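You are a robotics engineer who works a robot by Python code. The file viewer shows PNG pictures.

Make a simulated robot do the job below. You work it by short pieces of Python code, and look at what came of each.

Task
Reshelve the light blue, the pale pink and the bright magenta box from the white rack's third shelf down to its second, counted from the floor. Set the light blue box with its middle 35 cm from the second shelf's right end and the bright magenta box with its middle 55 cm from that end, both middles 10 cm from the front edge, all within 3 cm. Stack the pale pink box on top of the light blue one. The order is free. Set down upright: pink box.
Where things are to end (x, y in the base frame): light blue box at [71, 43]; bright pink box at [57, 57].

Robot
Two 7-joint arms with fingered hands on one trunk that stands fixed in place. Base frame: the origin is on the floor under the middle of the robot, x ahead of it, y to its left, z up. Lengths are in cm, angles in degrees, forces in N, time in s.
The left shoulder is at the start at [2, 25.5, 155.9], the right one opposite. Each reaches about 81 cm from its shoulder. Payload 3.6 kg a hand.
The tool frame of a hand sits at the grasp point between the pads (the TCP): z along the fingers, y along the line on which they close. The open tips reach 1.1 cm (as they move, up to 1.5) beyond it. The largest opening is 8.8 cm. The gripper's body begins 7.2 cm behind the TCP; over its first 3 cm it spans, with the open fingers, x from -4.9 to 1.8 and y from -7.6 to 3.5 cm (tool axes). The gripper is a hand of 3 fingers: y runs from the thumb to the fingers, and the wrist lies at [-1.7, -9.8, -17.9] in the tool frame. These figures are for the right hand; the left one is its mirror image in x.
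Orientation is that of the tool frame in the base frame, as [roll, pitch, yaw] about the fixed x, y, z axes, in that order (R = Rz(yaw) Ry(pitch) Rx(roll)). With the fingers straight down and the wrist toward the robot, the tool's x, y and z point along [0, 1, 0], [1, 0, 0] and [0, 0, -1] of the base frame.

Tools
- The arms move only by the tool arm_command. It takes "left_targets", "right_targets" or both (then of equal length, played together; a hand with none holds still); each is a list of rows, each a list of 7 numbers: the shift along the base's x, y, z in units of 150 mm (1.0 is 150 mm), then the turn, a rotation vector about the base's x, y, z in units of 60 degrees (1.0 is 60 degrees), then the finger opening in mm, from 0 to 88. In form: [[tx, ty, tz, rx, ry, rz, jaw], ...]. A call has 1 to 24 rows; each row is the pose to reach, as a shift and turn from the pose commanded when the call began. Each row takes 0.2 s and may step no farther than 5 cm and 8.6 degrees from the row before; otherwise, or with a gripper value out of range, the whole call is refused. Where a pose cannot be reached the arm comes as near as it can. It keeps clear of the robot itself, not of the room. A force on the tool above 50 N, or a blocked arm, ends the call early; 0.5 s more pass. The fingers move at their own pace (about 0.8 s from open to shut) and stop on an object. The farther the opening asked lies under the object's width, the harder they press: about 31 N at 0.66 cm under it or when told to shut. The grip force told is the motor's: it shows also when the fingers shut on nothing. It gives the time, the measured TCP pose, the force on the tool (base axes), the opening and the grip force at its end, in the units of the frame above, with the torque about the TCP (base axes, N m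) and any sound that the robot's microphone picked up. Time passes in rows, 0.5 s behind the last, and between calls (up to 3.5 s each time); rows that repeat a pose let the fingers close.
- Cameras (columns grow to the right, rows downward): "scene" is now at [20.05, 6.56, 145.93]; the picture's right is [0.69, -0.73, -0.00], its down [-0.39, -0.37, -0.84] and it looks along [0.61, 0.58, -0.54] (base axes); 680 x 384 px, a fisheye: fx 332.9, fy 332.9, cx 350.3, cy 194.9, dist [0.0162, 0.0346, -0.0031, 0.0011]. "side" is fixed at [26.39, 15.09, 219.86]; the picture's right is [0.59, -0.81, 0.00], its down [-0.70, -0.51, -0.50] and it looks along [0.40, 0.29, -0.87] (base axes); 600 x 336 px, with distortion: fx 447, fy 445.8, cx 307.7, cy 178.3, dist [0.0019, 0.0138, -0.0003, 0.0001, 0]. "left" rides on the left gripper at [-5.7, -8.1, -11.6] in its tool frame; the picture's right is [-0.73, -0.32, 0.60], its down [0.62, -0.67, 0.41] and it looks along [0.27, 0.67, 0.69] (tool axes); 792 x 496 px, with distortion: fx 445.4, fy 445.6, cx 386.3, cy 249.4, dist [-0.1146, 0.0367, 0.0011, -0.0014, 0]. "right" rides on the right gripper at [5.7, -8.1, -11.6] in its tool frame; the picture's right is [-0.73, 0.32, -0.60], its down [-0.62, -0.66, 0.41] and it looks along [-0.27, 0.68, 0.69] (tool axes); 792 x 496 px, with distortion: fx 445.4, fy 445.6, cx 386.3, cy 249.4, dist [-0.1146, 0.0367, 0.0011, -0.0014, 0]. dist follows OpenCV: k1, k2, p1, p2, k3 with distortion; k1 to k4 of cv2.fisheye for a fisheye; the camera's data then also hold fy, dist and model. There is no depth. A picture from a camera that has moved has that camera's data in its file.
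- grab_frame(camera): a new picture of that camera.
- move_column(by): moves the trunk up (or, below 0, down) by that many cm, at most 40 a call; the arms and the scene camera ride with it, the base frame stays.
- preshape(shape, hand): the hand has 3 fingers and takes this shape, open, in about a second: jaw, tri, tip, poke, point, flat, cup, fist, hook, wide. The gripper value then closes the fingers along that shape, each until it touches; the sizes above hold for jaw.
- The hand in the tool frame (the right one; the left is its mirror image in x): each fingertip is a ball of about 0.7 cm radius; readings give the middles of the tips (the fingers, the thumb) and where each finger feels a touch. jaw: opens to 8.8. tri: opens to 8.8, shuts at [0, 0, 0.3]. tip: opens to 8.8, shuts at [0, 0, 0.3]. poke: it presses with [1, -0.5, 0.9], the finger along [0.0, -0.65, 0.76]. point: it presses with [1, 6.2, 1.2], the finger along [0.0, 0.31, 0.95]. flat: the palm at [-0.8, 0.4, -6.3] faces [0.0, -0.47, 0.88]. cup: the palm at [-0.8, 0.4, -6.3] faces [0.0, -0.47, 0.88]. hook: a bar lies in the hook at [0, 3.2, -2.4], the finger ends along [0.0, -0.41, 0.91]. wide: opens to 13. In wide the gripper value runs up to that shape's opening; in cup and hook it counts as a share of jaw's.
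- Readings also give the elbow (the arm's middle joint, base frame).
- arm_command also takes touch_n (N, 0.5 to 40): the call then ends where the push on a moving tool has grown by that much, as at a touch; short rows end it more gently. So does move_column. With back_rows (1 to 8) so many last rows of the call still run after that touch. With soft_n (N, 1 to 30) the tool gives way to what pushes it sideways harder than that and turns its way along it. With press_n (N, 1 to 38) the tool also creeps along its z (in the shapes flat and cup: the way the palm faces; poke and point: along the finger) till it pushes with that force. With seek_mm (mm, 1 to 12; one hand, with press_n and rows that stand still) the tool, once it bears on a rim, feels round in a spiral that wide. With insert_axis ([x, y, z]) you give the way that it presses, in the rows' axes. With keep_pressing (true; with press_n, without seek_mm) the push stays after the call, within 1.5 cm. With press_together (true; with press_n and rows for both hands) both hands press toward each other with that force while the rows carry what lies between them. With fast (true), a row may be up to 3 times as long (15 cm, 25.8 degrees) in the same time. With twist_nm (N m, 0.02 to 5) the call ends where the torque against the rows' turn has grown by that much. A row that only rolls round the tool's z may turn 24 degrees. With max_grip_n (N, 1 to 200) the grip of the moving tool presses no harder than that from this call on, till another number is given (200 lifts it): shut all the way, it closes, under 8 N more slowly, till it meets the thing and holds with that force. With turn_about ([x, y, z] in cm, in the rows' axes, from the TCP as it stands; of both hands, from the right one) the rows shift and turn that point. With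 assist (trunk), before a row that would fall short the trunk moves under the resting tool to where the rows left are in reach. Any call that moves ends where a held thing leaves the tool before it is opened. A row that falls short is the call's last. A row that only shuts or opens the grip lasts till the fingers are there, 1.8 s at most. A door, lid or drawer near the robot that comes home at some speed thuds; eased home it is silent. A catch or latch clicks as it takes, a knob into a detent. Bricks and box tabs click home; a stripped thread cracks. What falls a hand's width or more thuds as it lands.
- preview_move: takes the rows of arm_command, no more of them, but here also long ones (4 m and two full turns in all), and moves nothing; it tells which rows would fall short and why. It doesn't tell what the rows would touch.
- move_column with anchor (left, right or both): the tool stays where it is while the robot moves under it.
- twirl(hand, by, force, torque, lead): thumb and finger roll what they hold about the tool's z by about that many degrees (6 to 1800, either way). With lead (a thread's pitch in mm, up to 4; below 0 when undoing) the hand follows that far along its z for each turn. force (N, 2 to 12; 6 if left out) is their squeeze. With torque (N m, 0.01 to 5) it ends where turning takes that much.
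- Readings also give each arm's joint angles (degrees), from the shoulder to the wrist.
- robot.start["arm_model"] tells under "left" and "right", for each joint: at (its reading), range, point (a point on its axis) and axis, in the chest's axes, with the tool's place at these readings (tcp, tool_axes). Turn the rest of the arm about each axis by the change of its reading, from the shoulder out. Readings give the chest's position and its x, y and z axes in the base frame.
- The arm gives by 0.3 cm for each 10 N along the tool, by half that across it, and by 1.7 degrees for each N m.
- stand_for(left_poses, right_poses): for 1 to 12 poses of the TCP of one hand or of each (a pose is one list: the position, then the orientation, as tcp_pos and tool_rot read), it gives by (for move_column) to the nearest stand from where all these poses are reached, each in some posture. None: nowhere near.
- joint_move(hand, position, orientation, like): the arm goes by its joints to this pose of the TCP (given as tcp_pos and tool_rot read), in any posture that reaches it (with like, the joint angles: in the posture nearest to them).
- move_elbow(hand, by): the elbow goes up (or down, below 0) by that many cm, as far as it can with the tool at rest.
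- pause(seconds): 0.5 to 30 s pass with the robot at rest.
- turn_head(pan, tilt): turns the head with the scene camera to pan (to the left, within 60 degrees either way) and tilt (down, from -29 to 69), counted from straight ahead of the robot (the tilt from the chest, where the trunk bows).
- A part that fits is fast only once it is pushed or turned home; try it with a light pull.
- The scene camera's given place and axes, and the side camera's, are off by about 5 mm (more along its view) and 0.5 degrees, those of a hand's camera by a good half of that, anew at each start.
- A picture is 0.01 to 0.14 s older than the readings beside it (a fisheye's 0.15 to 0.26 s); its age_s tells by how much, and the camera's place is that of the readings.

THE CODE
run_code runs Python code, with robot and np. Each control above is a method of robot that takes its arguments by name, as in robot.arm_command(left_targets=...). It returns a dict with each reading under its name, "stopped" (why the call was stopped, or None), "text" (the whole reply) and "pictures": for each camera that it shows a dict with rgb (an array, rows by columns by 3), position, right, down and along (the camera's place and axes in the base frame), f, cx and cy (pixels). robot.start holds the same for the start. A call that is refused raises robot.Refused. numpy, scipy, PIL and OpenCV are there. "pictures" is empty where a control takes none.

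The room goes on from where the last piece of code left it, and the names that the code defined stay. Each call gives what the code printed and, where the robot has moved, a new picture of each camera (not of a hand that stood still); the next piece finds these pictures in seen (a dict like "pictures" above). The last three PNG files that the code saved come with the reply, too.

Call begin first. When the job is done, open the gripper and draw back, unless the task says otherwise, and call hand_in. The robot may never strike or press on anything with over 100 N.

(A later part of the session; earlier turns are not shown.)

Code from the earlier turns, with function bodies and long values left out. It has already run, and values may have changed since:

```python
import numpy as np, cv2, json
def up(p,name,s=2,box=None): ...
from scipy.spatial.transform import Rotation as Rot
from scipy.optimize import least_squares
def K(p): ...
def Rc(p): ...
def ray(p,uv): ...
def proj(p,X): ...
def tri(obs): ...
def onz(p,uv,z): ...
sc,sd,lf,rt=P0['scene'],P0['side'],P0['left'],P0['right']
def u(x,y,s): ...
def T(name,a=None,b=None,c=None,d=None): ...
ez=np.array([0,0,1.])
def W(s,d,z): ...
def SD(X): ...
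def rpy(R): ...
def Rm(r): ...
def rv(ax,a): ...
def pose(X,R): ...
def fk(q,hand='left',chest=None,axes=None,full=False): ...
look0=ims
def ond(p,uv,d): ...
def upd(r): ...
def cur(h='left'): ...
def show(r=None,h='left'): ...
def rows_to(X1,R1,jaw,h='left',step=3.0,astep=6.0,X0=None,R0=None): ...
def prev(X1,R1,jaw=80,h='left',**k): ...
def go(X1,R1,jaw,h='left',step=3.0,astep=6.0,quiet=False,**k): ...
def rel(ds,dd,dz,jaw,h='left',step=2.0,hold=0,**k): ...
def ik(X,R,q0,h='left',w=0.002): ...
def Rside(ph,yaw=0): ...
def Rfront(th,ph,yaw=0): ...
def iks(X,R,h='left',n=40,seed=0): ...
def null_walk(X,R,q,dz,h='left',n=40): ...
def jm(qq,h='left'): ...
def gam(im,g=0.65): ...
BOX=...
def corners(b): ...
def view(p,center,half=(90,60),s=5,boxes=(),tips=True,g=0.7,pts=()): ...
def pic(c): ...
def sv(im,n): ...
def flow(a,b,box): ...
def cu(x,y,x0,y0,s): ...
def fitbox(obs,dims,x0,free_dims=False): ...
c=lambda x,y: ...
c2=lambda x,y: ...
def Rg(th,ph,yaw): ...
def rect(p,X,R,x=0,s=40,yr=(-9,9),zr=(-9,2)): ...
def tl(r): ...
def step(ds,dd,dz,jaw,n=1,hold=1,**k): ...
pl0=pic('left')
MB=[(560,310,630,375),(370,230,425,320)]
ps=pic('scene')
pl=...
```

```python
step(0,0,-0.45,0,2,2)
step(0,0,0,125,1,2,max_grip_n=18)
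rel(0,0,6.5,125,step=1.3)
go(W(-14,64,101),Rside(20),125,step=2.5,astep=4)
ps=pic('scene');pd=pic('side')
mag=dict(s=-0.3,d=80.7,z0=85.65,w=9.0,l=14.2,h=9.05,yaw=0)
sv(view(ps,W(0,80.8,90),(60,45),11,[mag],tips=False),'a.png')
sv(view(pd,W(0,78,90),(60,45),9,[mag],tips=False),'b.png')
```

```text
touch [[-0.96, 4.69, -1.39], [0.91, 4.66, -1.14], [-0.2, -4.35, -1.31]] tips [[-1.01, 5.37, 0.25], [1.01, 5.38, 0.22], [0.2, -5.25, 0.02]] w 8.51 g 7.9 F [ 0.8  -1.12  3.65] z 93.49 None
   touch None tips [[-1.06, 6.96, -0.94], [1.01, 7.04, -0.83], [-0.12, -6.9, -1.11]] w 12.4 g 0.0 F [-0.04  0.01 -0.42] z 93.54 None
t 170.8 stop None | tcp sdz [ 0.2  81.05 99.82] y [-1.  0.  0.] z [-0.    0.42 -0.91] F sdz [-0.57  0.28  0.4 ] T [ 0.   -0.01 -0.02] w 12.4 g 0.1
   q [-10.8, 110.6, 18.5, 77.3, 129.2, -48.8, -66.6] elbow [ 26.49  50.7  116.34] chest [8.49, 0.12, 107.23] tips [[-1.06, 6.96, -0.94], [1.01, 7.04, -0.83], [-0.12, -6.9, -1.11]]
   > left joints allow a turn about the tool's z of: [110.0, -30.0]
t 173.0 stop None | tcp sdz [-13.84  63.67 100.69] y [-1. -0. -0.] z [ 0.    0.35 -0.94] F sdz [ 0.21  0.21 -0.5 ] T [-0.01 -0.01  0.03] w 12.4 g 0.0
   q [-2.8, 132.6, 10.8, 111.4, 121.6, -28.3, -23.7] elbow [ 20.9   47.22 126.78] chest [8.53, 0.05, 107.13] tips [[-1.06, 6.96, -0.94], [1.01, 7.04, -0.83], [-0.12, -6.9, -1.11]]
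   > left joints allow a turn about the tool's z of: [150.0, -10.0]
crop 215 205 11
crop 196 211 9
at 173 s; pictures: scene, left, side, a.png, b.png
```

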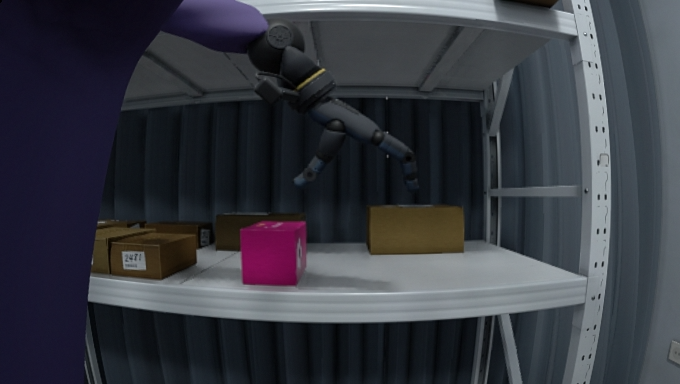

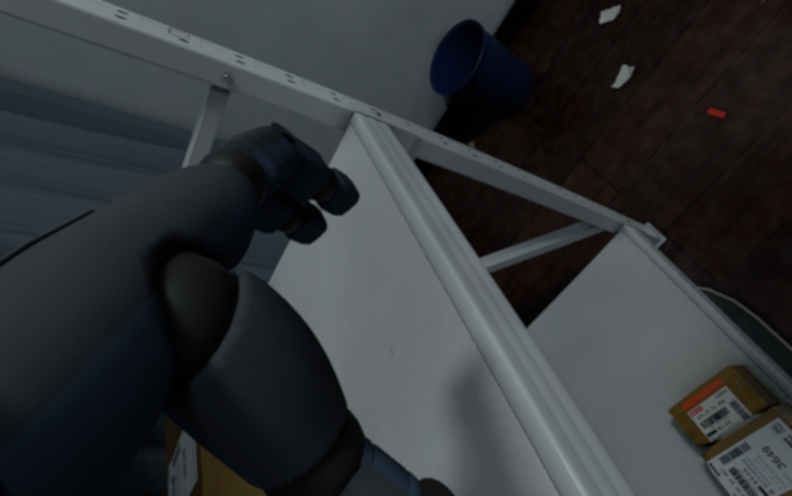

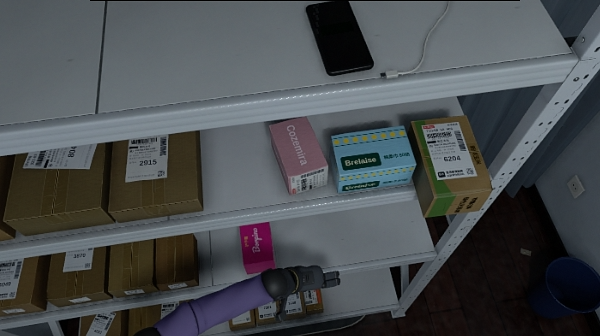

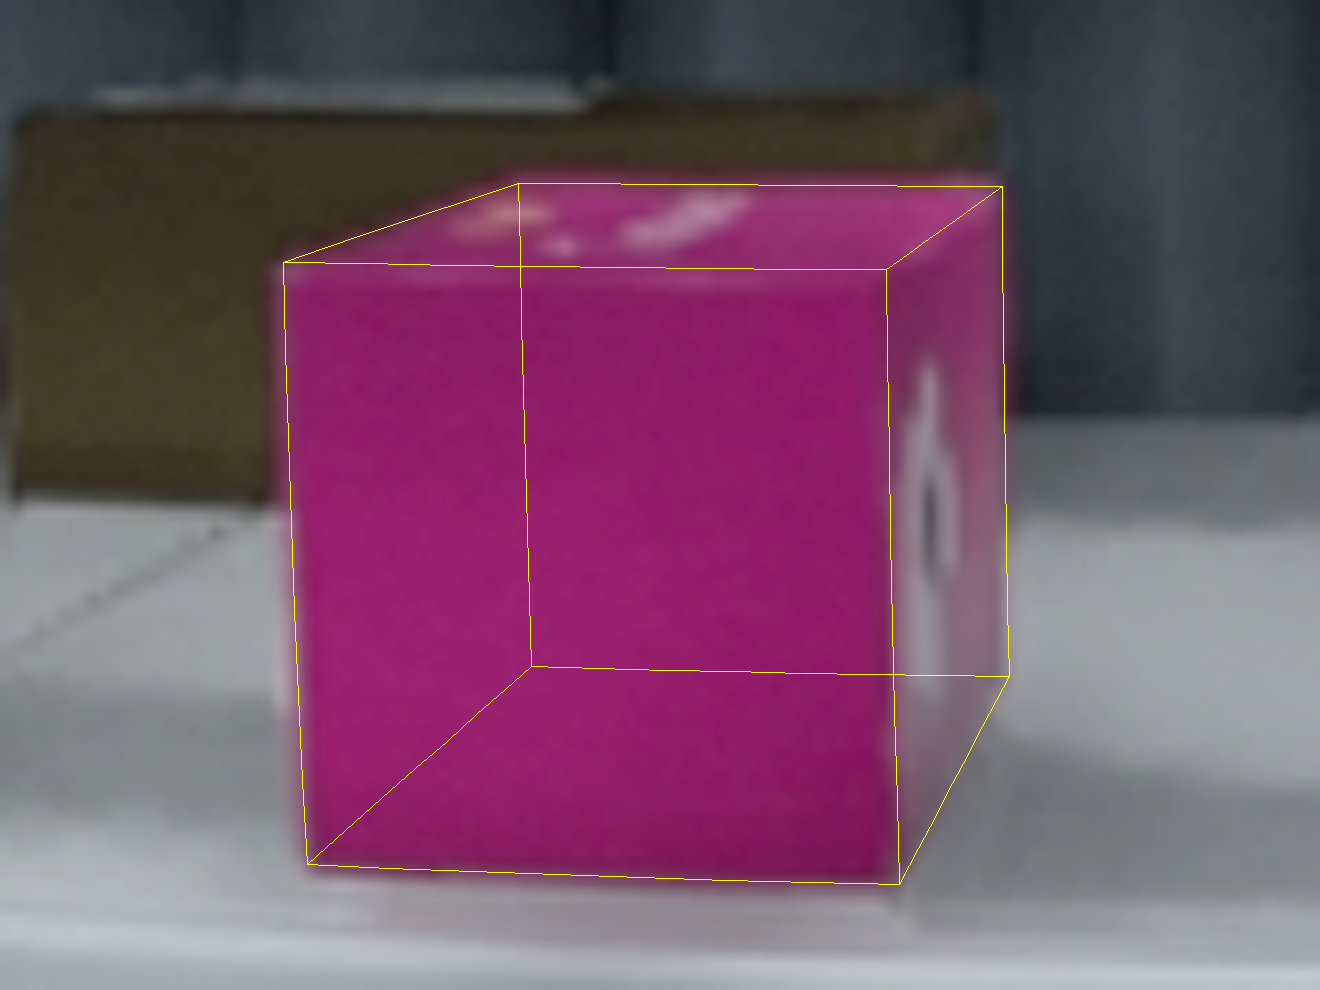

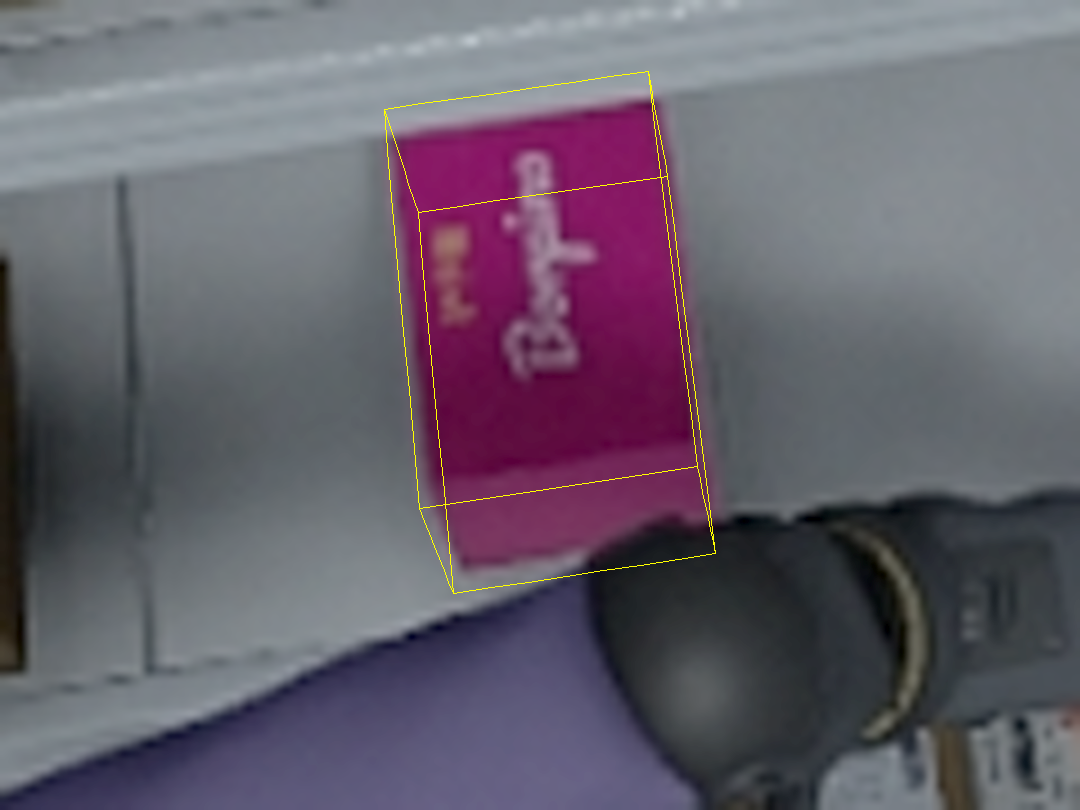

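```python
go(W(-12,56,97),Rside(25),125,step=2.5,astep=4)
r=upd(robot.move_column(by=24));show(r)
r=upd(robot.move_column(by=23.5));show(r)
upd(robot.turn_head(pan=35,tilt=12))
q0=np.array(r['left_joint angles'])
```

```text
t 175.0 stop None | tcp sdz [-12.2   56.26  97.07] y [-1. -0.  0.] z [-0.    0.42 -0.91] F sdz [-0.21 -0.21  0.2 ] T [-0.01 -0.03  0.  ] w 12.4 g 0.1
   q [5.4, 138.7, 1.9, 133.6, 77.9, -18.2, 23.4] elbow [ 21.31  43.64 129.74] chest [8.52, 0.04, 107.13] tips [[-1.06, 6.96, -0.94], [1.01, 7.04, -0.83], [-0.12, -6.9, -1.11]]
   > left joints allow a turn about the tool's z of: [0.0, -40.0]
t 178.4 stop None | tcp sdz [-12.18  56.34 121.03] y [-1.  0. -0.] z [ 0.    0.42 -0.91] F sdz [ 0.99 -0.14  0.3 ] T [-0.04  0.01 -0.02] w 12.4 g 0.1
   q [-20.1, 133.4, 16.8, 119.9, 85.4, -25.2, 11.7] elbow [ 23.43  44.   150.21] chest [1.91, 0.23, 130.84] tips [[-1.06, 6.96, -0.94], [1.01, 7.04, -0.83], [-0.12, -6.9, -1.11]]
t 181.9 stop None | tcp sdz [-12.18  56.26 144.59] y [-1.  0. -0.] z [ 0.    0.42 -0.91] F sdz [ 1.27 -0.71 -0.5 ] T [ 0.01 -0.01 -0.02] w 12.4 g 0.1
   q [-27.4, 130.9, 22.6, 116.7, 85.4, -28.5, 9.4] elbow [ 24.06  44.2  172.16] chest [0.36, 0.25, 154.58] tips [[-1.06, 6.96, -0.94], [1.01, 7.04, -0.83], [-0.12, -6.9, -1.11]]
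at 183 s; pictures: scene, right, left, side
```

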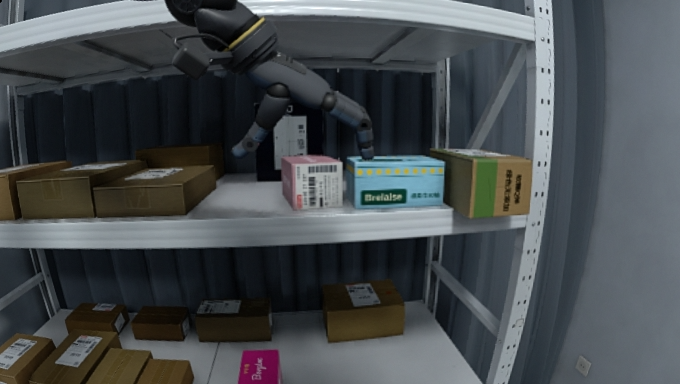

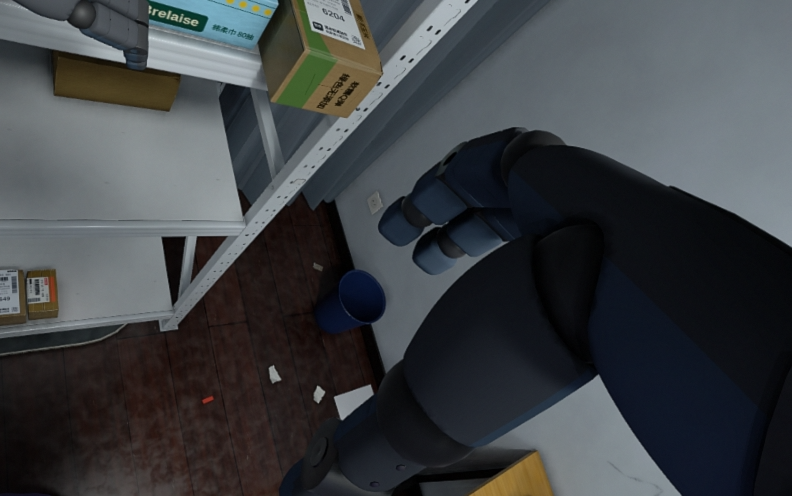

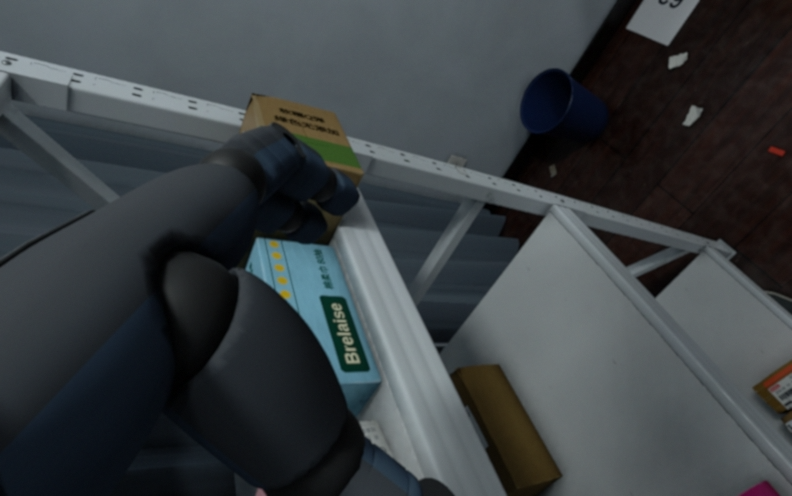

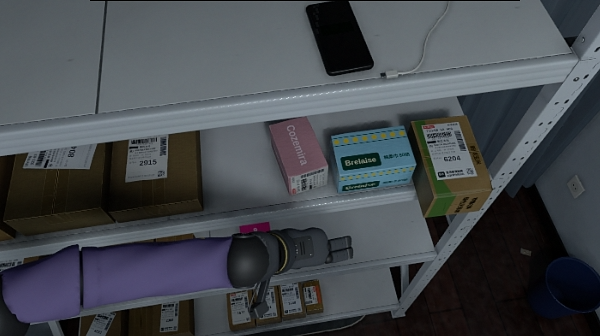

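```python
def jpath(qs,n=5):
    for a,b in zip(qs[:-1],qs[1:]):
        for t in np.linspace(0,1,n+1)[1:]:
            q=np.array(a)+(np.array(b)-np.array(a))*t
            x,Rr,p,_=fk(q,full=True);hp=SD([x+Rr@np.array(v) for v in ([0,8,0],[0,-8,0],[0,0,1],[-5.7,-8.1,-11.6])])
            print(q.round(0),'tcp',SD(x),'maxd',hp[:,1].max().round(1),'wr',SD(p[5]),'elb',SD(p[3]))
        print()
qB=[0,106,8,132,68,-45,-3];qC=[0,62,22,134,60,-88,-18]
Xw,Rw=W(-22,56,146),Rfront(0,30)
qD,e=ik(Xw,Rw,np.array([50,35,-15,100,30,-80,60.]));print(qD,e)
jpath([q0,qB,qC,qD])
```

```text
[  52.51   24.98  -23.51  109.86   18.95 -108.44   79.62] 0.0007255819828349228
[-22. 126.  20. 120.  82. -32.   7.] tcp [ -9.35  56.81 145.71] maxd 57.3 wr [  0.33  49.77 162.31] elb [ 27.16  43.8  171.36]
[-16. 121.  17. 123.  78. -35.   4.] tcp [ -7.09  57.19 146.33] maxd 57.7 wr [  2.58  49.33 162.55] elb [ 29.92  43.36 169.96]
[-11. 116.  14. 126.  75. -38.   2.] tcp [ -5.34  57.22 146.75] maxd 57.8 wr [  4.46  48.66 162.54] elb [ 32.28  43.   168.16]
[ -5. 111.  11. 129.  71. -42.  -1.] tcp [ -4.12  56.94 147.06] maxd 57.6 wr [  5.95  47.79 162.34] elb [ 34.21  42.76 166.04]
[  0. 106.   8. 132.  68. -45.  -3.] tcp [ -3.43  56.42 147.35] maxd 57.1 wr [  7.03  46.75 162.03] elb [ 35.64  42.66 163.67]

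[  0.  97.  11. 132.  66. -54.  -6.] tcp [ -2.24  56.84 146.35] maxd 57.5 wr [  7.74  46.99 161.24] elb [ 36.37  43.35 159.13]
[  0.  88.  14. 133.  65. -62.  -9.] tcp [ -0.87  57.11 145.12] maxd 57.7 wr [  8.53  47.23 160.37] elb [ 36.63  43.55 154.49]
[  0.  80.  16. 133.  63. -71. -12.] tcp [  0.64  57.15 143.62] maxd 57.7 wr [  9.39  47.45 159.37] elb [ 36.4   43.26 149.86]
[  0.  71.  19. 134.  62. -79. -15.] tcp [  2.26  56.85 141.81] maxd 57.7 wr [ 10.3   47.65 158.22] elb [ 35.69  42.48 145.32]
[  0.  62.  22. 134.  60. -88. -18.] tcp [  3.9   56.14 139.71] maxd 57.3 wr [ 11.23  47.79 156.88] elb [ 34.51  41.22 141.  ]

[ 11.  55.  13. 129.  52. -92.   2.] tcp [  1.05  57.37 138.4 ] maxd 61.0 wr [  8.98  49.61 155.59] elb [ 30.6   41.95 137.94]
[ 21.  47.   4. 124.  44. -96.  21.] tcp [ -3.58  58.01 138.05] maxd 63.7 wr [  5.16  50.69 155.03] elb [ 25.61  43.   136.05]
[  32.   40.   -5.  120.   35. -100.   41.] tcp [ -9.43  58.07 139.09] maxd 65.1 wr [  0.07  50.69 155.63] elb [ 19.88  44.11 135.59]
[  42.   32.  -14.  115.   27. -104.   60.] tcp [-15.81  57.44 141.73] maxd 65.2 wr [ -5.74  49.29 157.56] elb [ 13.83  44.98 136.67]
[  53.   25.  -24.  110.   19. -108.   80.] tcp [-22.  56. 146.] maxd 64.0 wr [-11.61  46.21 160.66] elb [  7.86  45.33 139.25]
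at 183 s; pictures: none, as the robot has not moved
```

```python
r=jm(qB)
r=jm(qC)
```

```text
t 185.2 stop None | tcp sdz [ -3.32  56.4  147.31] y [-1.   -0.08 -0.01] z [-0.04  0.65 -0.76] F sdz [-0.07 -0.49  0.1 ] T [-0.01  0.01  0.03] w 12.4 g 0.1
   q [1.3, 106.7, 6.8, 132.4, 68.5, -44.7, -2.7] elbow [ 35.72  42.41 163.98] chest [0.29, 0.27, 154.7] tips [[-1.06, 6.96, -0.94], [1.01, 7.04, -0.83], [-0.12, -6.9, -1.11]]
t 187.3 stop None | tcp sdz [  3.9   56.25 139.83] y [-0.99  0.14 -0.08] z [ 0.14  0.47 -0.87] F sdz [ 0.14  0.14 -0.4 ] T [ 0.04  0.05 -0.01] w 12.4 g 0.0
   q [-6.9, 68.3, 25.4, 134.6, 62.7, -82.1, -14.5] elbow [ 36.13  41.44 144.13] chest [0.29, 0.28, 154.68] tips [[-1.06, 6.96, -0.94], [1.01, 7.04, -0.83], [-0.12, -6.9, -1.11]]
at 187 s; pictures: scene, left, side
```

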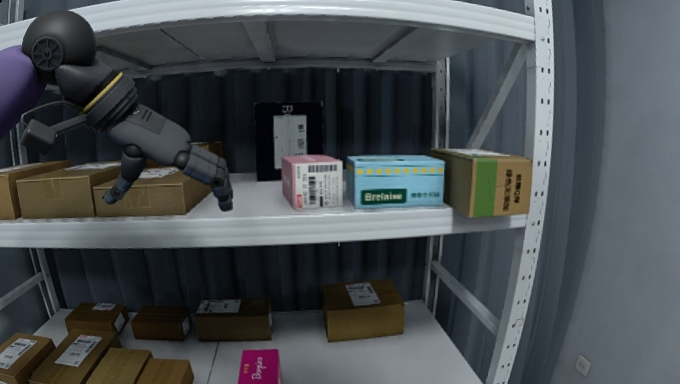

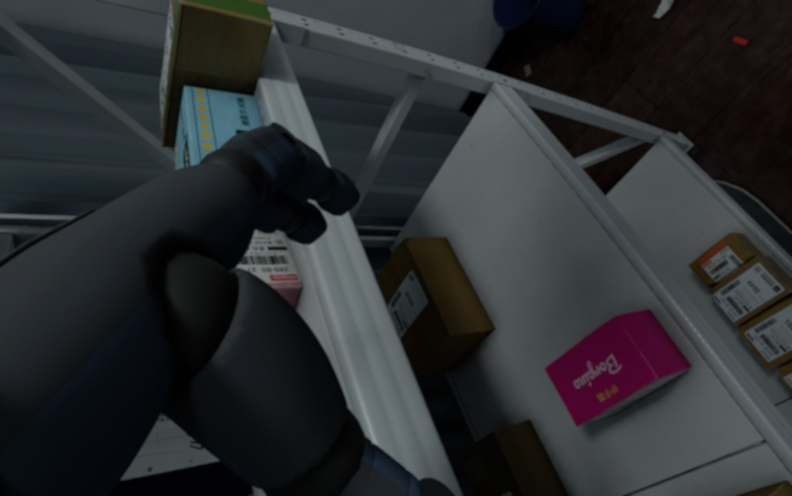

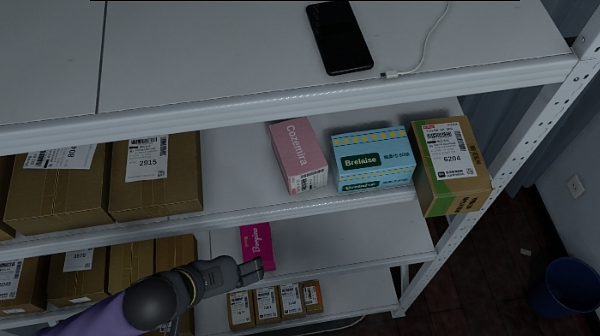

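```python
r=upd(robot.move_elbow(hand='left',by=-5));show(r)
go(W(-10,56,143),Rot.from_matrix(Rside(30)).as_matrix(),125,step=2.5,astep=4)
prev(W(-24,59,146),Rfront(0,30),125,step=2.5,astep=6)
```

```text
t 188.2 stop None | tcp sdz [  3.9   56.11 139.73] y [-0.99  0.15 -0.08] z [ 0.14  0.47 -0.87] F sdz [0.07 0.07 0.2 ] T [-0.01 -0.03 -0.02] w 12.41 g 0.0
   q [3.6, 57.3, 22.1, 134.7, 58.5, -93.3, -20.3] elbow [ 33.03  41.01 139.03] chest [0.32, 0.25, 154.68] tips [[-1.06, 6.96, -0.94], [1.01, 7.04, -0.83], [-0.12, -6.9, -1.11]]
t 189.9 stop None | tcp sdz [ -9.87  56.19 143.11] y [-1. -0. -0.] z [ 0.    0.5  -0.86] F sdz [ 0.99  0.14 -0.8 ] T [ 0.02 -0.01  0.02] w 12.41 g 0.1
   q [40.7, 49.7, -15.2, 123.7, 52.2, -92.3, -16.8] elbow [ 21.65  46.95 140.8 ] chest [0.4, 0.17, 154.63] tips [[-1.06, 6.96, -0.94], [1.01, 7.04, -0.83], [-0.12, -6.9, -1.11]]
   > left joints allow a turn about the tool's z of: [190.0, -160.0]
18 every row is in reach
left fingertips at the last pose, as now bent (base frame): [[63.8, 29.2, 147.3], [62.6, 30.5, 146.3], [53.3, 20.0, 147.0]]
at 190 s; pictures: scene, left, side
```

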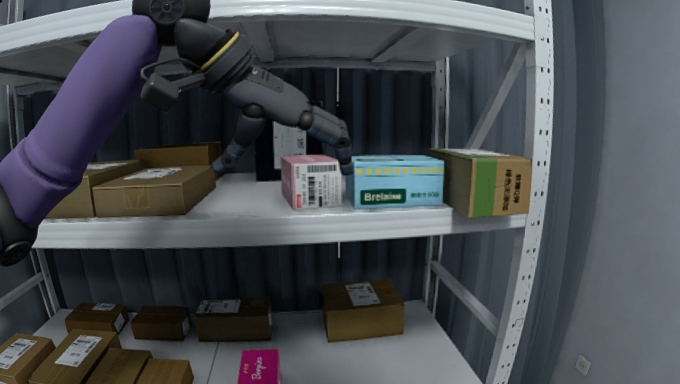

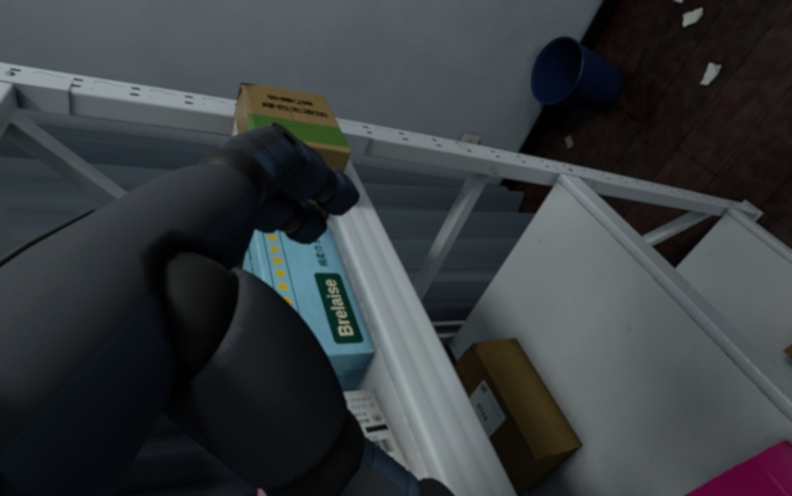

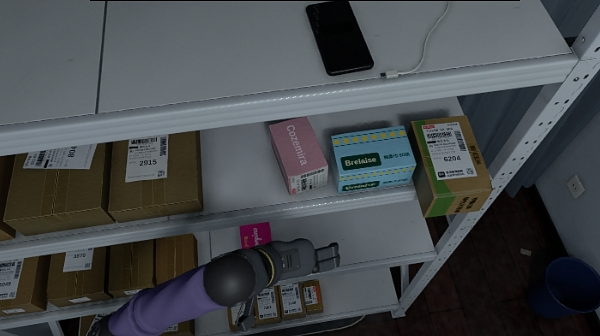

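```python
t=prev(W(-24,59,146),Rfront(0,30),125,step=2.5,astep=6)['text']
if 'every row is in reach' in t:
    go(W(-24,59,146),Rfront(0,30),125,step=2.5,astep=6)
    prev(W(-28.5,77,145),Rfront(0,30),125)
    prev(W(-28.5,77,140),Rfront(0,30),125)
    prev(W(-28.5,77,140),Rfront(0,35),125)
    prev(W(-28.5,77,140),Rfront(6,30),125)
```

```text
18 every row is in reach
left fingertips at the last pose, as now bent (base frame): [[63.8, 29.2, 147.3], [62.6, 30.5, 146.3], [53.3, 20.0, 147.0]]
t 194.0 stop None | tcp sdz [-24.1   58.8  146.12] y [-0.  1. -0.] z [-0.5  -0.   -0.86] F sdz [ 0.   -0.28  0.  ] T [-0.01 -0.02  0.  ] w 12.41 g 0.0
   q [51.5, 12.9, -12.6, 102.1, 6.1, -106.3, 65.1] elbow [  3.1   41.96 138.04] chest [0.41, 0.11, 154.68] tips [[-1.06, 6.96, -0.94], [1.01, 7.04, -0.83], [-0.12, -6.9, -1.11]]
   > left joints allow a turn about the tool's z of: [190.0, -10.0]
7 every row is in reach
left fingertips at the last pose, as now bent (base frame): [[79.8, 39.0, 146.2], [78.6, 40.2, 145.2], [69.3, 29.7, 145.8]]
7 every row is in reach
left fingertips at the last pose, as now bent (base frame): [[79.8, 39.0, 141.2], [78.6, 40.2, 140.2], [69.3, 29.7, 140.8]]
7 every row is in reach
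left fingertips at the last pose, as now bent (base frame): [[79.7, 39.1, 141.2], [78.6, 40.2, 140.1], [69.3, 29.8, 140.8]]
7 every row is in reach
left fingertips at the last pose, as now bent (base frame): [[79.7, 38.9, 141.9], [78.6, 40.2, 140.9], [69.3, 29.6, 140.1]]
at 194 s; pictures: scene, left, side
```

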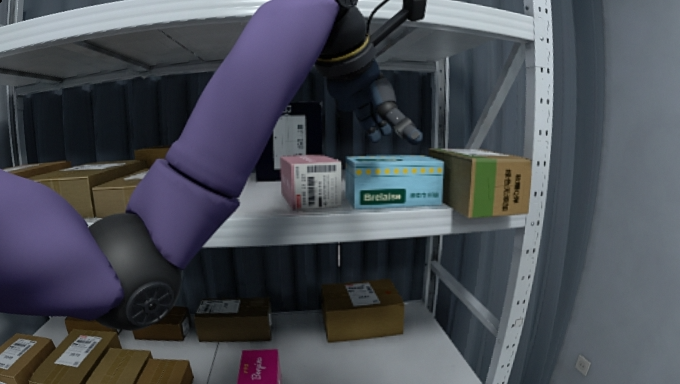

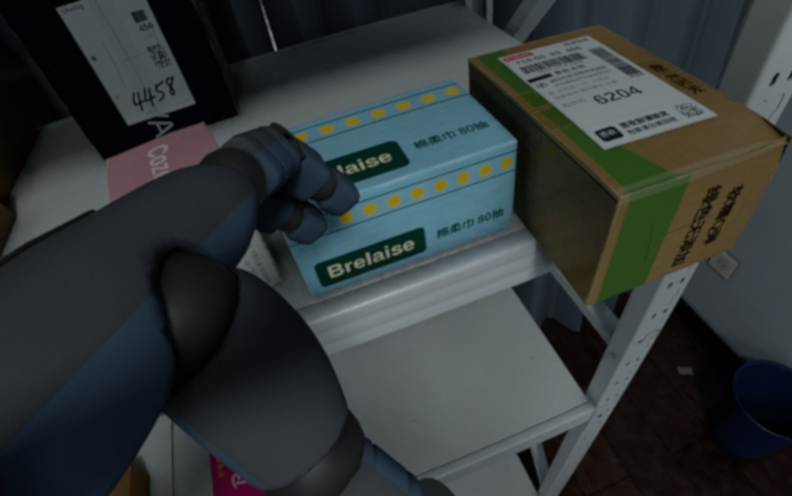

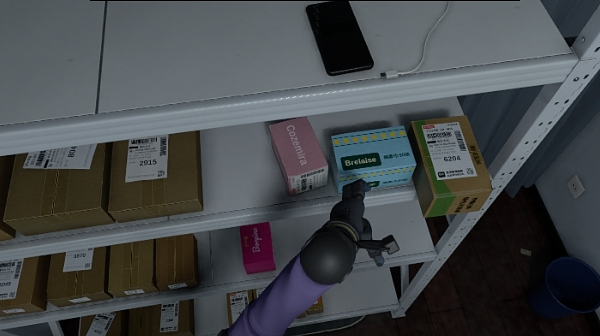

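```python
LA=pic('left')
def big(p,box,s,g=0.7):
    x0,y0,x1,y1=box
    return gam(cv2.resize(p['rgb'][y0:y1,x0:x1],None,fx=s,fy=s,interpolation=cv2.INTER_CUBIC),g)
sv(big(LA,(240,10,792,340),3),'a.png')
go(W(-13,58,148),Rfront(0,30),125,step=2.5)
LB=pic('left')
sv(big(LB,(240,0,792,330),3),'b.png')
sv(big(rt,(100,0,420,130),5),'c.png')
```

```text
t 196.1 stop None | tcp sdz [-12.95  58.2  147.94] y [-0.  1.  0.] z [-0.5  -0.   -0.87] F sdz [-0.42 -0.42 -0.2 ] T [ 0.01  0.01 -0.03] w 12.41 g 0.0
   q [45.8, 29.3, -6.1, 119.8, 23.3, -115.5, 68.6] elbow [ 11.99  45.58 137.62] chest [0.38, 0.16, 154.7] tips [[-1.06, 6.96, -0.94], [1.01, 7.04, -0.83], [-0.12, -6.9, -1.11]]
   > left joints allow a turn about the tool's z of: [250.0, -80.0]
at 196 s; pictures: scene, left, side, a.png, b.png, c.png
```

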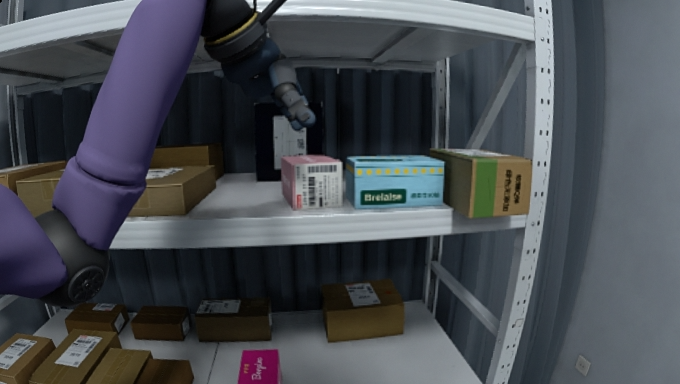

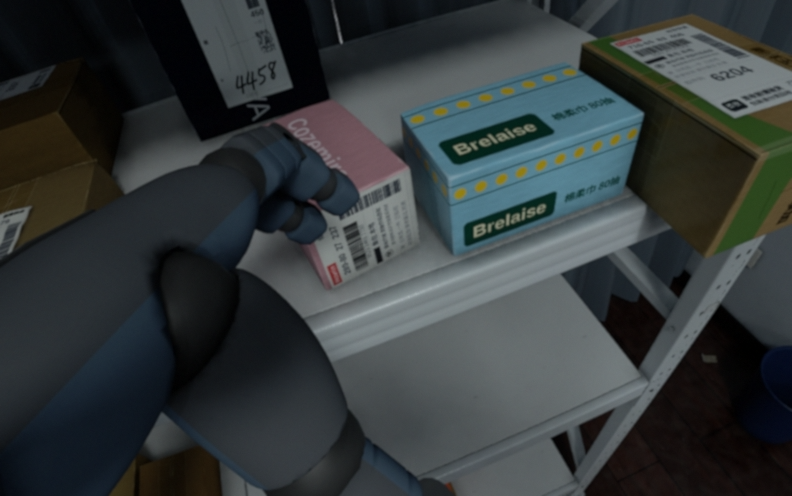

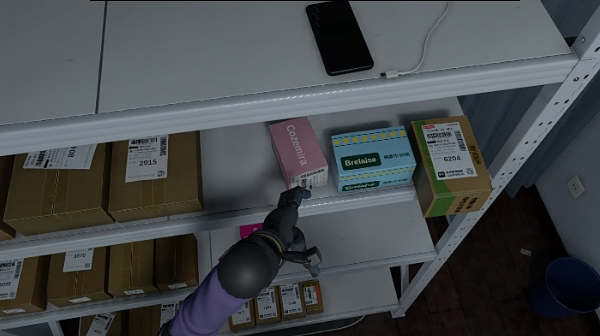

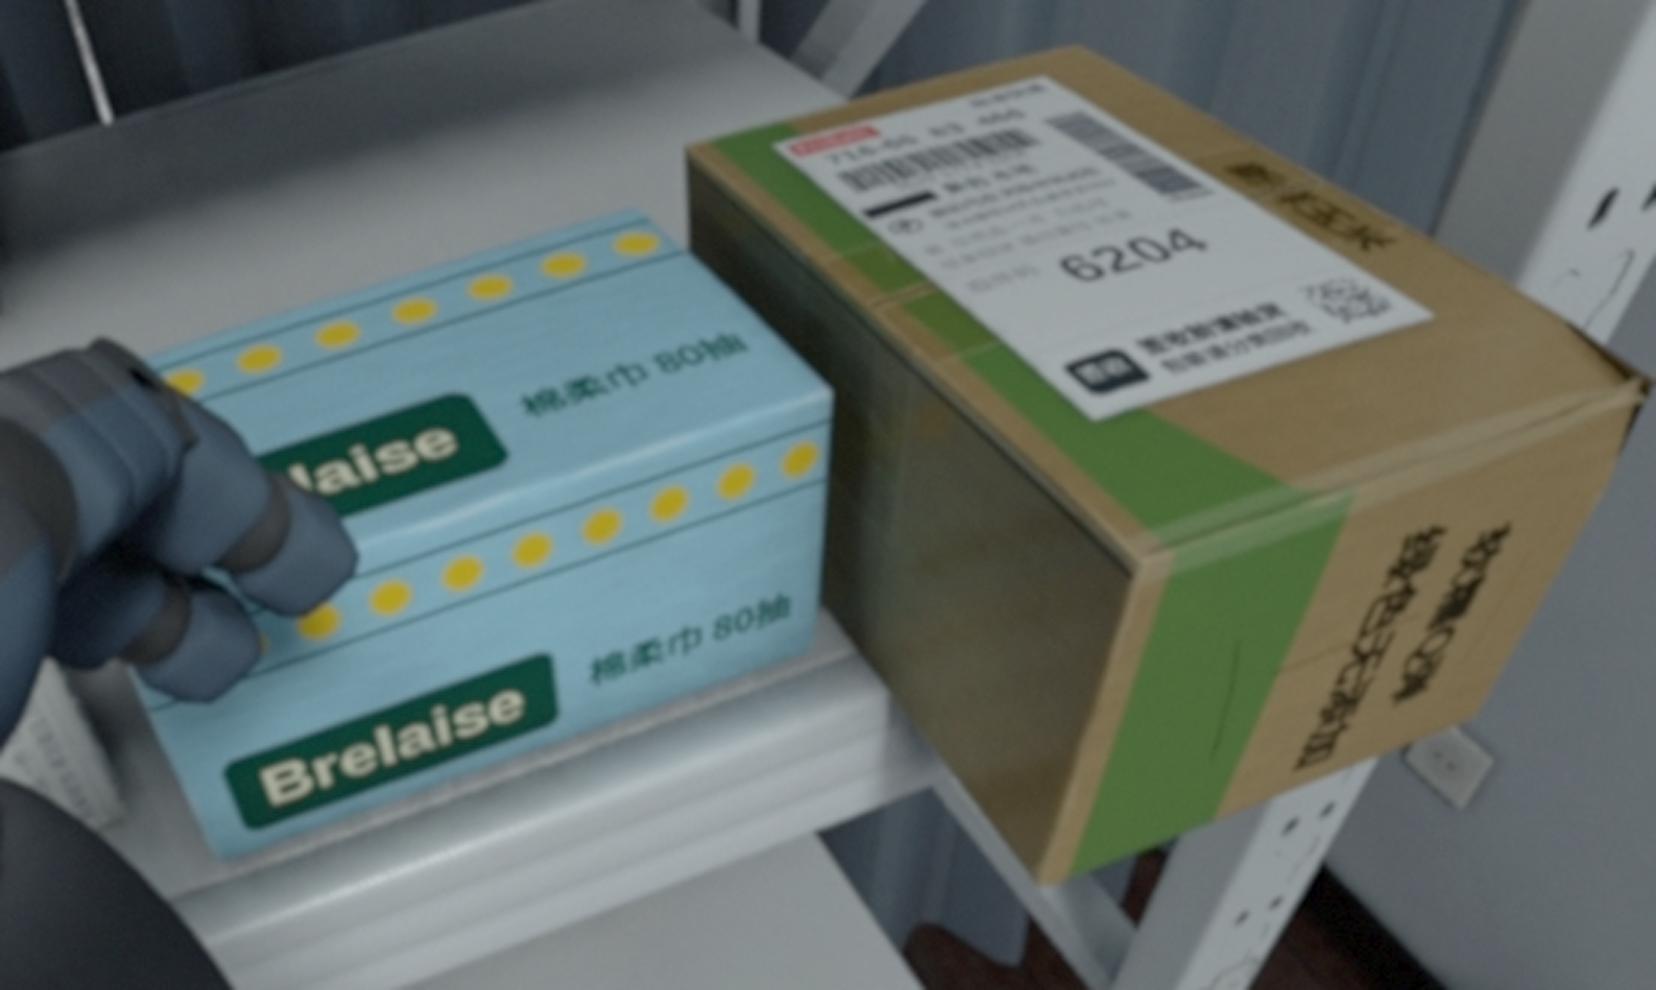

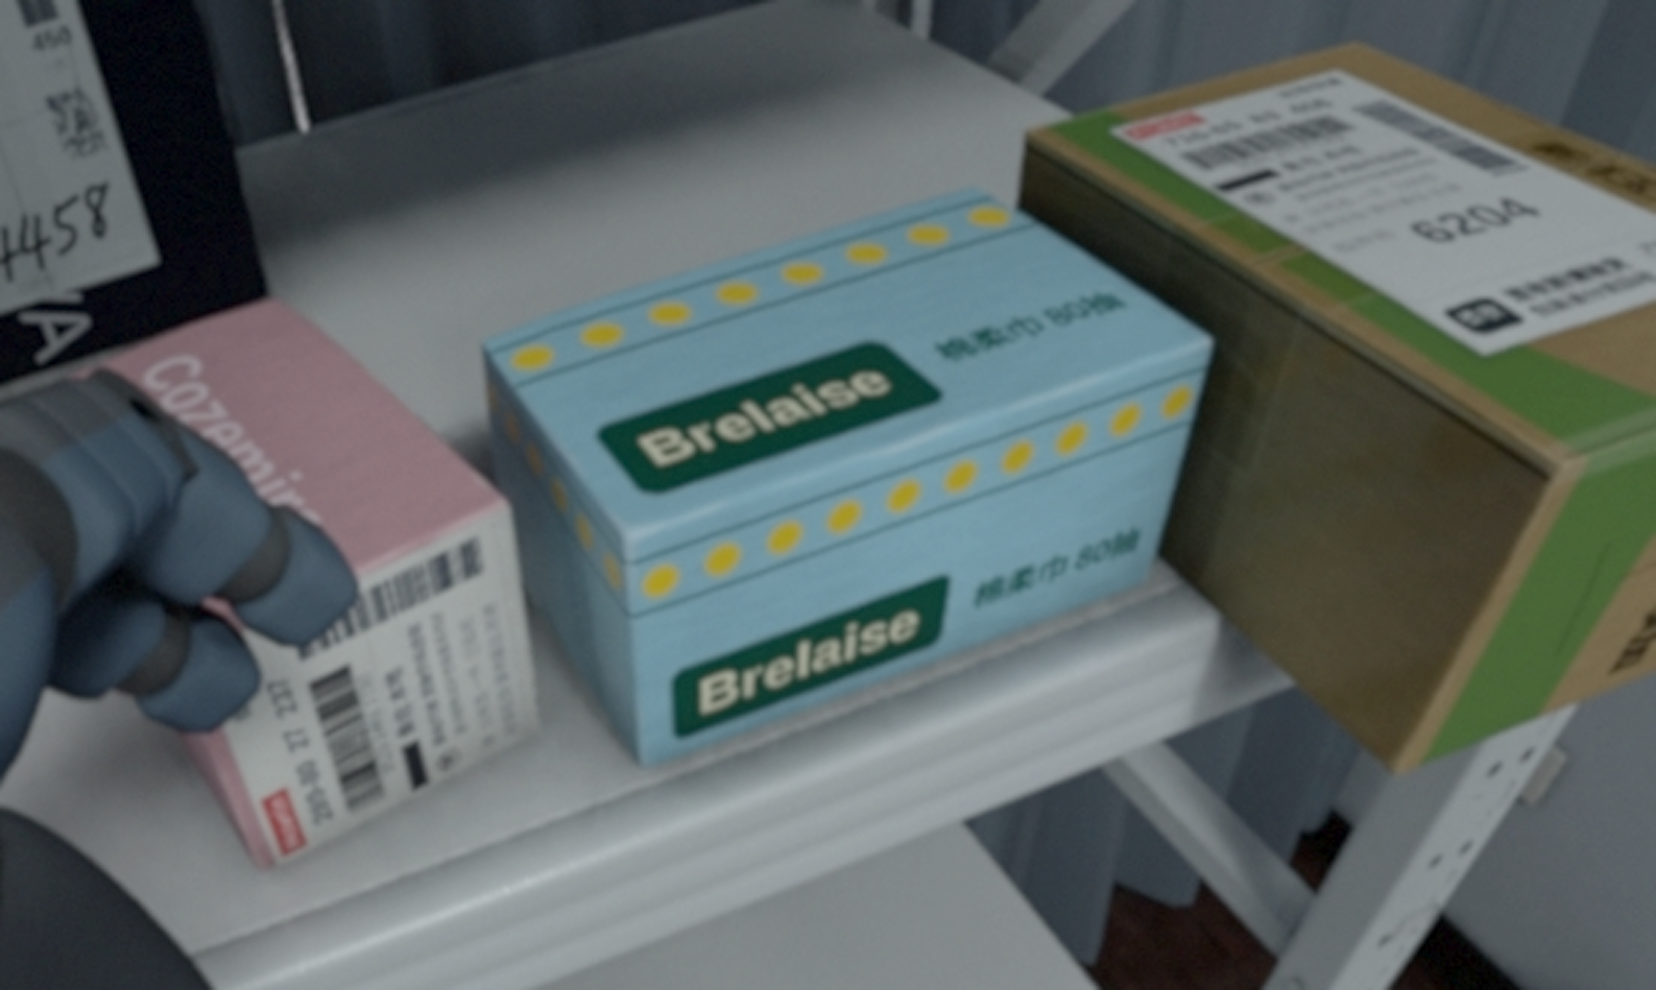

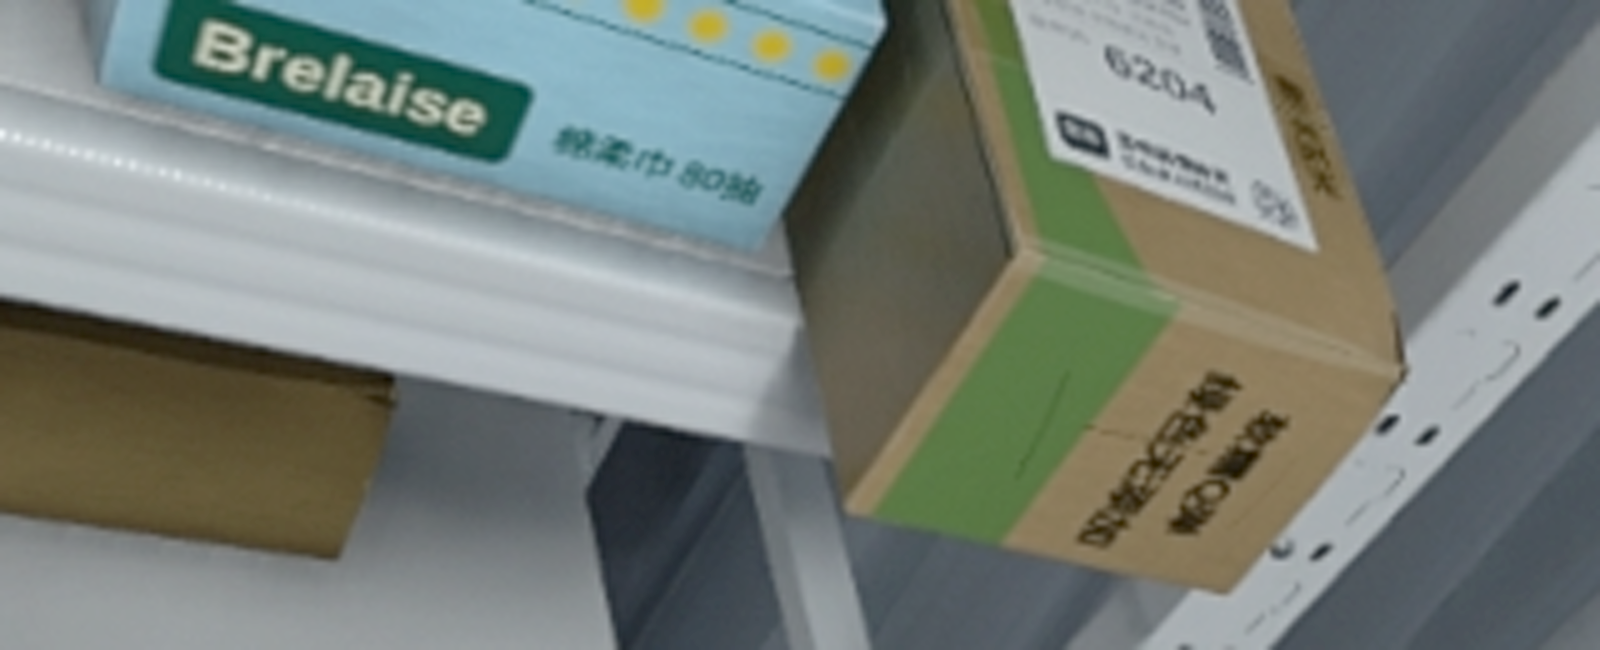

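```python
a=lambda x,y:cu(x,y,240,10,3);b=lambda x,y:cu(x,y,240,0,3);c=lambda x,y:cu(x,y,100,0,5)
s25=lambda x,y:u(x,y,2.5);l2=lambda x,y:u(x,y,2);d5=lambda x,y:cu(x,y,180,90,5);k4=lambda x,y:cu(x,y,150,0,4)
FTL,FTR,FBL,FBR,BTL,BTR,BBL,BBR=(1,-1,1),(-1,-1,1),(1,-1,-1),(-1,-1,-1),(1,1,1),(-1,1,1),(1,1,-1),(-1,1,-1)
L3=look0[3]
OB=[('blue',FTR,'left',LA,a(833,390)),('blue',FBR,'left',LA,a(812,652)),('blue',FBL,'left',LA,a(220,860)),('blue',BTR,'left',LA,a(637,206)),
('blue',FTR,'left',LB,b(1215,338)),('blue',FBR,'left',LB,b(1146,586)),('blue',FBL,'left',LB,b(641,767)),('blue',BTR,'left',LB,b(972,184)),('blue',BTL,'left',LB,b(482,342)),('blue',FTL,'left',LB,b(622,533)),
('blue',FTL,'left',lf,l2(940,319)),('blue',FTR,'left',lf,l2(1003,75)),('blue',FBL,'left',lf,l2(1003,388)),('blue',FBR,'left',lf,l2(1054,158)),('blue',BTL,'left',lf,l2(795,329)),('blue',BTR,'left',lf,l2(865,114)),
('blue',FBL,'right',rt,c(100,85)),('blue',FBR,'right',rt,c(757,252)),('blue',FTR,'right',rt,c(886,25)),
('blue',BTL,'side',sd,d5(754,230)),('blue',BTR,'side',sd,d5(1118,178)),('blue',FTR,'side',sd,d5(1182,372)),('blue',FTL,'side',sd,d5(797,424)),('blue',FBL,'side',sd,d5(790,517)),('blue',FBR,'side',sd,d5(1148,468)),
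('blue',FTL,'scene',L3,k4(1052,868)),('blue',FTR,'scene',L3,k4(1406,860)),('blue',FBL,'scene',L3,k4(1051,1054)),('blue',FBR,'scene',L3,k4(1398,1040)),('blue',BTL,'scene',L3,k4(1016,838)),
('pink',FTR,'left',LB,b(508,500)),('pink',FBR,'left',LB,b(540,732)),('pink',FBL,'left',LB,b(262,872)),('pink',BTR,'left',LB,b(274,298)),
('pink',FTL,'left',lf,l2(866,503)),('pink',FTR,'left',lf,l2(886,349)),('pink',FBL,'left',lf,l2(943,560)),('pink',FBR,'left',lf,l2(955,420)),
('pink',BTL,'side',sd,d5(445,176)),('pink',FTL,'side',sd,d5(541,433)),('pink',FTR,'side',sd,d5(740,373)),('pink',FBL,'side',sd,d5(549,523)),('pink',FBR,'side',sd,d5(735,472)),
('pink',FTL,'scene',L3,k4(805,872)),('pink',FTR,'scene',L3,k4(1003,864)),('pink',FBL,'scene',L3,k4(805,1052)),('pink',FBR,'scene',L3,k4(998,1040)),('pink',BTL,'scene',L3,k4(754,828)),
('mag',FTL,'left',lf,l2(825,811)),('mag',FTR,'left',lf,l2(882,605)),('mag',FBL,'left',lf,l2(932,842)),('mag',FBR,'left',lf,l2(976,659)),('mag',BTR,'left',lf,l2(660,573)),
('mag',BTL,'side',sd,d5(172,245)),('mag',BTR,'side',sd,d5(387,219)),('mag',FTL,'side',sd,d5(195,548)),('mag',FTR,'side',sd,d5(427,515)),('mag',FBL,'side',sd,d5(233,643)),('mag',FBR,'side',sd,d5(446,611)),
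('mag',FTL,'scene',L3,k4(454,850)),('mag',FTR,'scene',L3,k4(682,850)),('mag',FBL,'scene',L3,k4(463,1072)),('mag',FBR,'scene',L3,k4(685,1077)),('mag',BTR,'scene',L3,k4(706,808)),
('green',BTL,'left',LA,a(686,148)),('green',FTL,'left',LA,a(1133,562)),('green',FBL,'left',LA,a(1037,887)),('green',FBR,'left',LA,a(1475,718)),('green',BTR,'left',LA,a(1078,44)),
('green',BTL,'left',LB,b(1027,133)),('green',FTL,'left',LB,b(1555,462)),('green',FBL,'left',LB,b(1397,775)),('green',BTR,'left',LB,b(1357,41)),
('green',FBL,'right',rt,c(845,513)),('green',FBR,'right',rt,c(1228,594)),('green',FTL,'right',rt,c(1018,250)),
('green',BTL,'side',sd,d5(1156,157)),('green',BTR,'side',sd,d5(1432,127)),('green',FBL,'side',sd,d5(1224,639)),('green',FBR,'side',sd,d5(1492,601)),('green',FBL,'scene',L3,k4(1504,1099)),('green',FTL,'scene',L3,k4(1524,860))]
cams=['left','right','side','scene'];bx=['blue','pink','mag','green']
def corr(p,v):
    Rw=Rc(p).T;R2=Rw@Rot.from_rotvec(v[3:],degrees=True).as_matrix()
    q=dict(p);q['position']=p['position']+Rw@v[:3];q['right'],q['down'],q['along']=R2.T;return q
def f(v):
    out=[];C={k:v[6*i:6*i+6] for i,k in enumerate(cams)};z0=v[24];B={k:v[25+6*i:31+6*i] for i,k in enumerate(bx)}
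    for n,k,cam,p,uv in OB:
        s,d,w,l,h,yaw=B[n];P=W(s,d,z0+h/2)+rv(ez,yaw)@W(k[0]*w/2,k[1]*l/2,k[2]*h/2)
        out+=list((proj(corr(p,C[cam]),P)[0]-uv)/(1.3 if cam=='left' else 0.8))
    for k in cams:
        sg=0.55 if k in('left','right') else 1
        out+=list(C[k][:3]/(np.array([.35,.35,.6])*sg))+list(C[k][3:]/(0.35*sg))
    out+=[(z0+B['mag'][4]-143.2)/0.1,(B['mag'][0]+1.6)/0.2]
    return np.array(out)
v0=np.r_[np.zeros(24),134.1,-29.5,77.8,16.3,9.9,7.6,0,-14,81.4,8.6,14,7.8,9,-1.5,77.5,9,14.2,9,0,-44,74,12,20,9.5,0]
sol=least_squares(f,v0,loss='soft_l1');v=sol.x
CC={k:v[6*i:6*i+6] for i,k in enumerate(cams)};print(CC,'z0',v[24],'rms',np.sqrt(np.mean(sol.fun**2)))
for i,k in enumerate(bx):
    s,d,w,l,h,yaw=v[25+6*i:31+6*i];BOX[k]=dict(s=s,d=d,z0=v[24],w=w,l=l,h=h,yaw=yaw);print(k,v[25+6*i:31+6*i],SD(corners(BOX[k])[:4])[:,:2].tolist().__repr__()[:0],SD(corners(BOX[k])[:4])[:,:2].ravel())
def pic(c): return corr(robot.grab_frame(camera=c)['pictures'][c],CC[c])
# beam
pb=corr(LB,CC['left'])
for uv in (b(200,952),b(650,790),b(1170,590)): print('board line',SD(onz(pb,uv,v[24])))
```

```text
{'left': array([-0.04, -0.15,  0.02,  0.08,  0.02,  0.18]), 'right': array([ 0.05,  0.28, -0.21, -0.21, -0.  ,  0.01]), 'side': array([-0.18,  0.26, -0.4 , -0.46, -0.15,  0.33]), 'scene': array([-0.16,  0.04, -0.28, -0.17, -0.39,  0.01])} z0 133.96452181979544 rms 0.8308868686048101
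blue [-28.78  76.87  15.96   9.73   7.94  -0.3 ]  [-20.77  72.05 -36.74  71.96 -20.83  81.77 -36.79  81.69]
pink [-13.51  80.74   8.55  13.7    7.79   9.93]  [-10.48  73.25 -18.9   74.73  -8.12  86.75 -16.54  88.22]
mag [-1.1  76.95  8.95 14.12  9.15  0.02]  [ 3.37 69.88 -5.58 69.89  3.38 84.01 -5.57 84.01]
green [-43.79  72.31  12.03  18.25   9.38  -1.92]  [-37.48  63.39 -49.5   62.99 -38.09  81.63 -50.11  81.23]
board line [ -8.28  71.51 133.96]
board line [-20.59  71.33 133.96]
board line [-37.02  71.38 133.96]
at 196 s; pictures: none, as the robot has not moved
```

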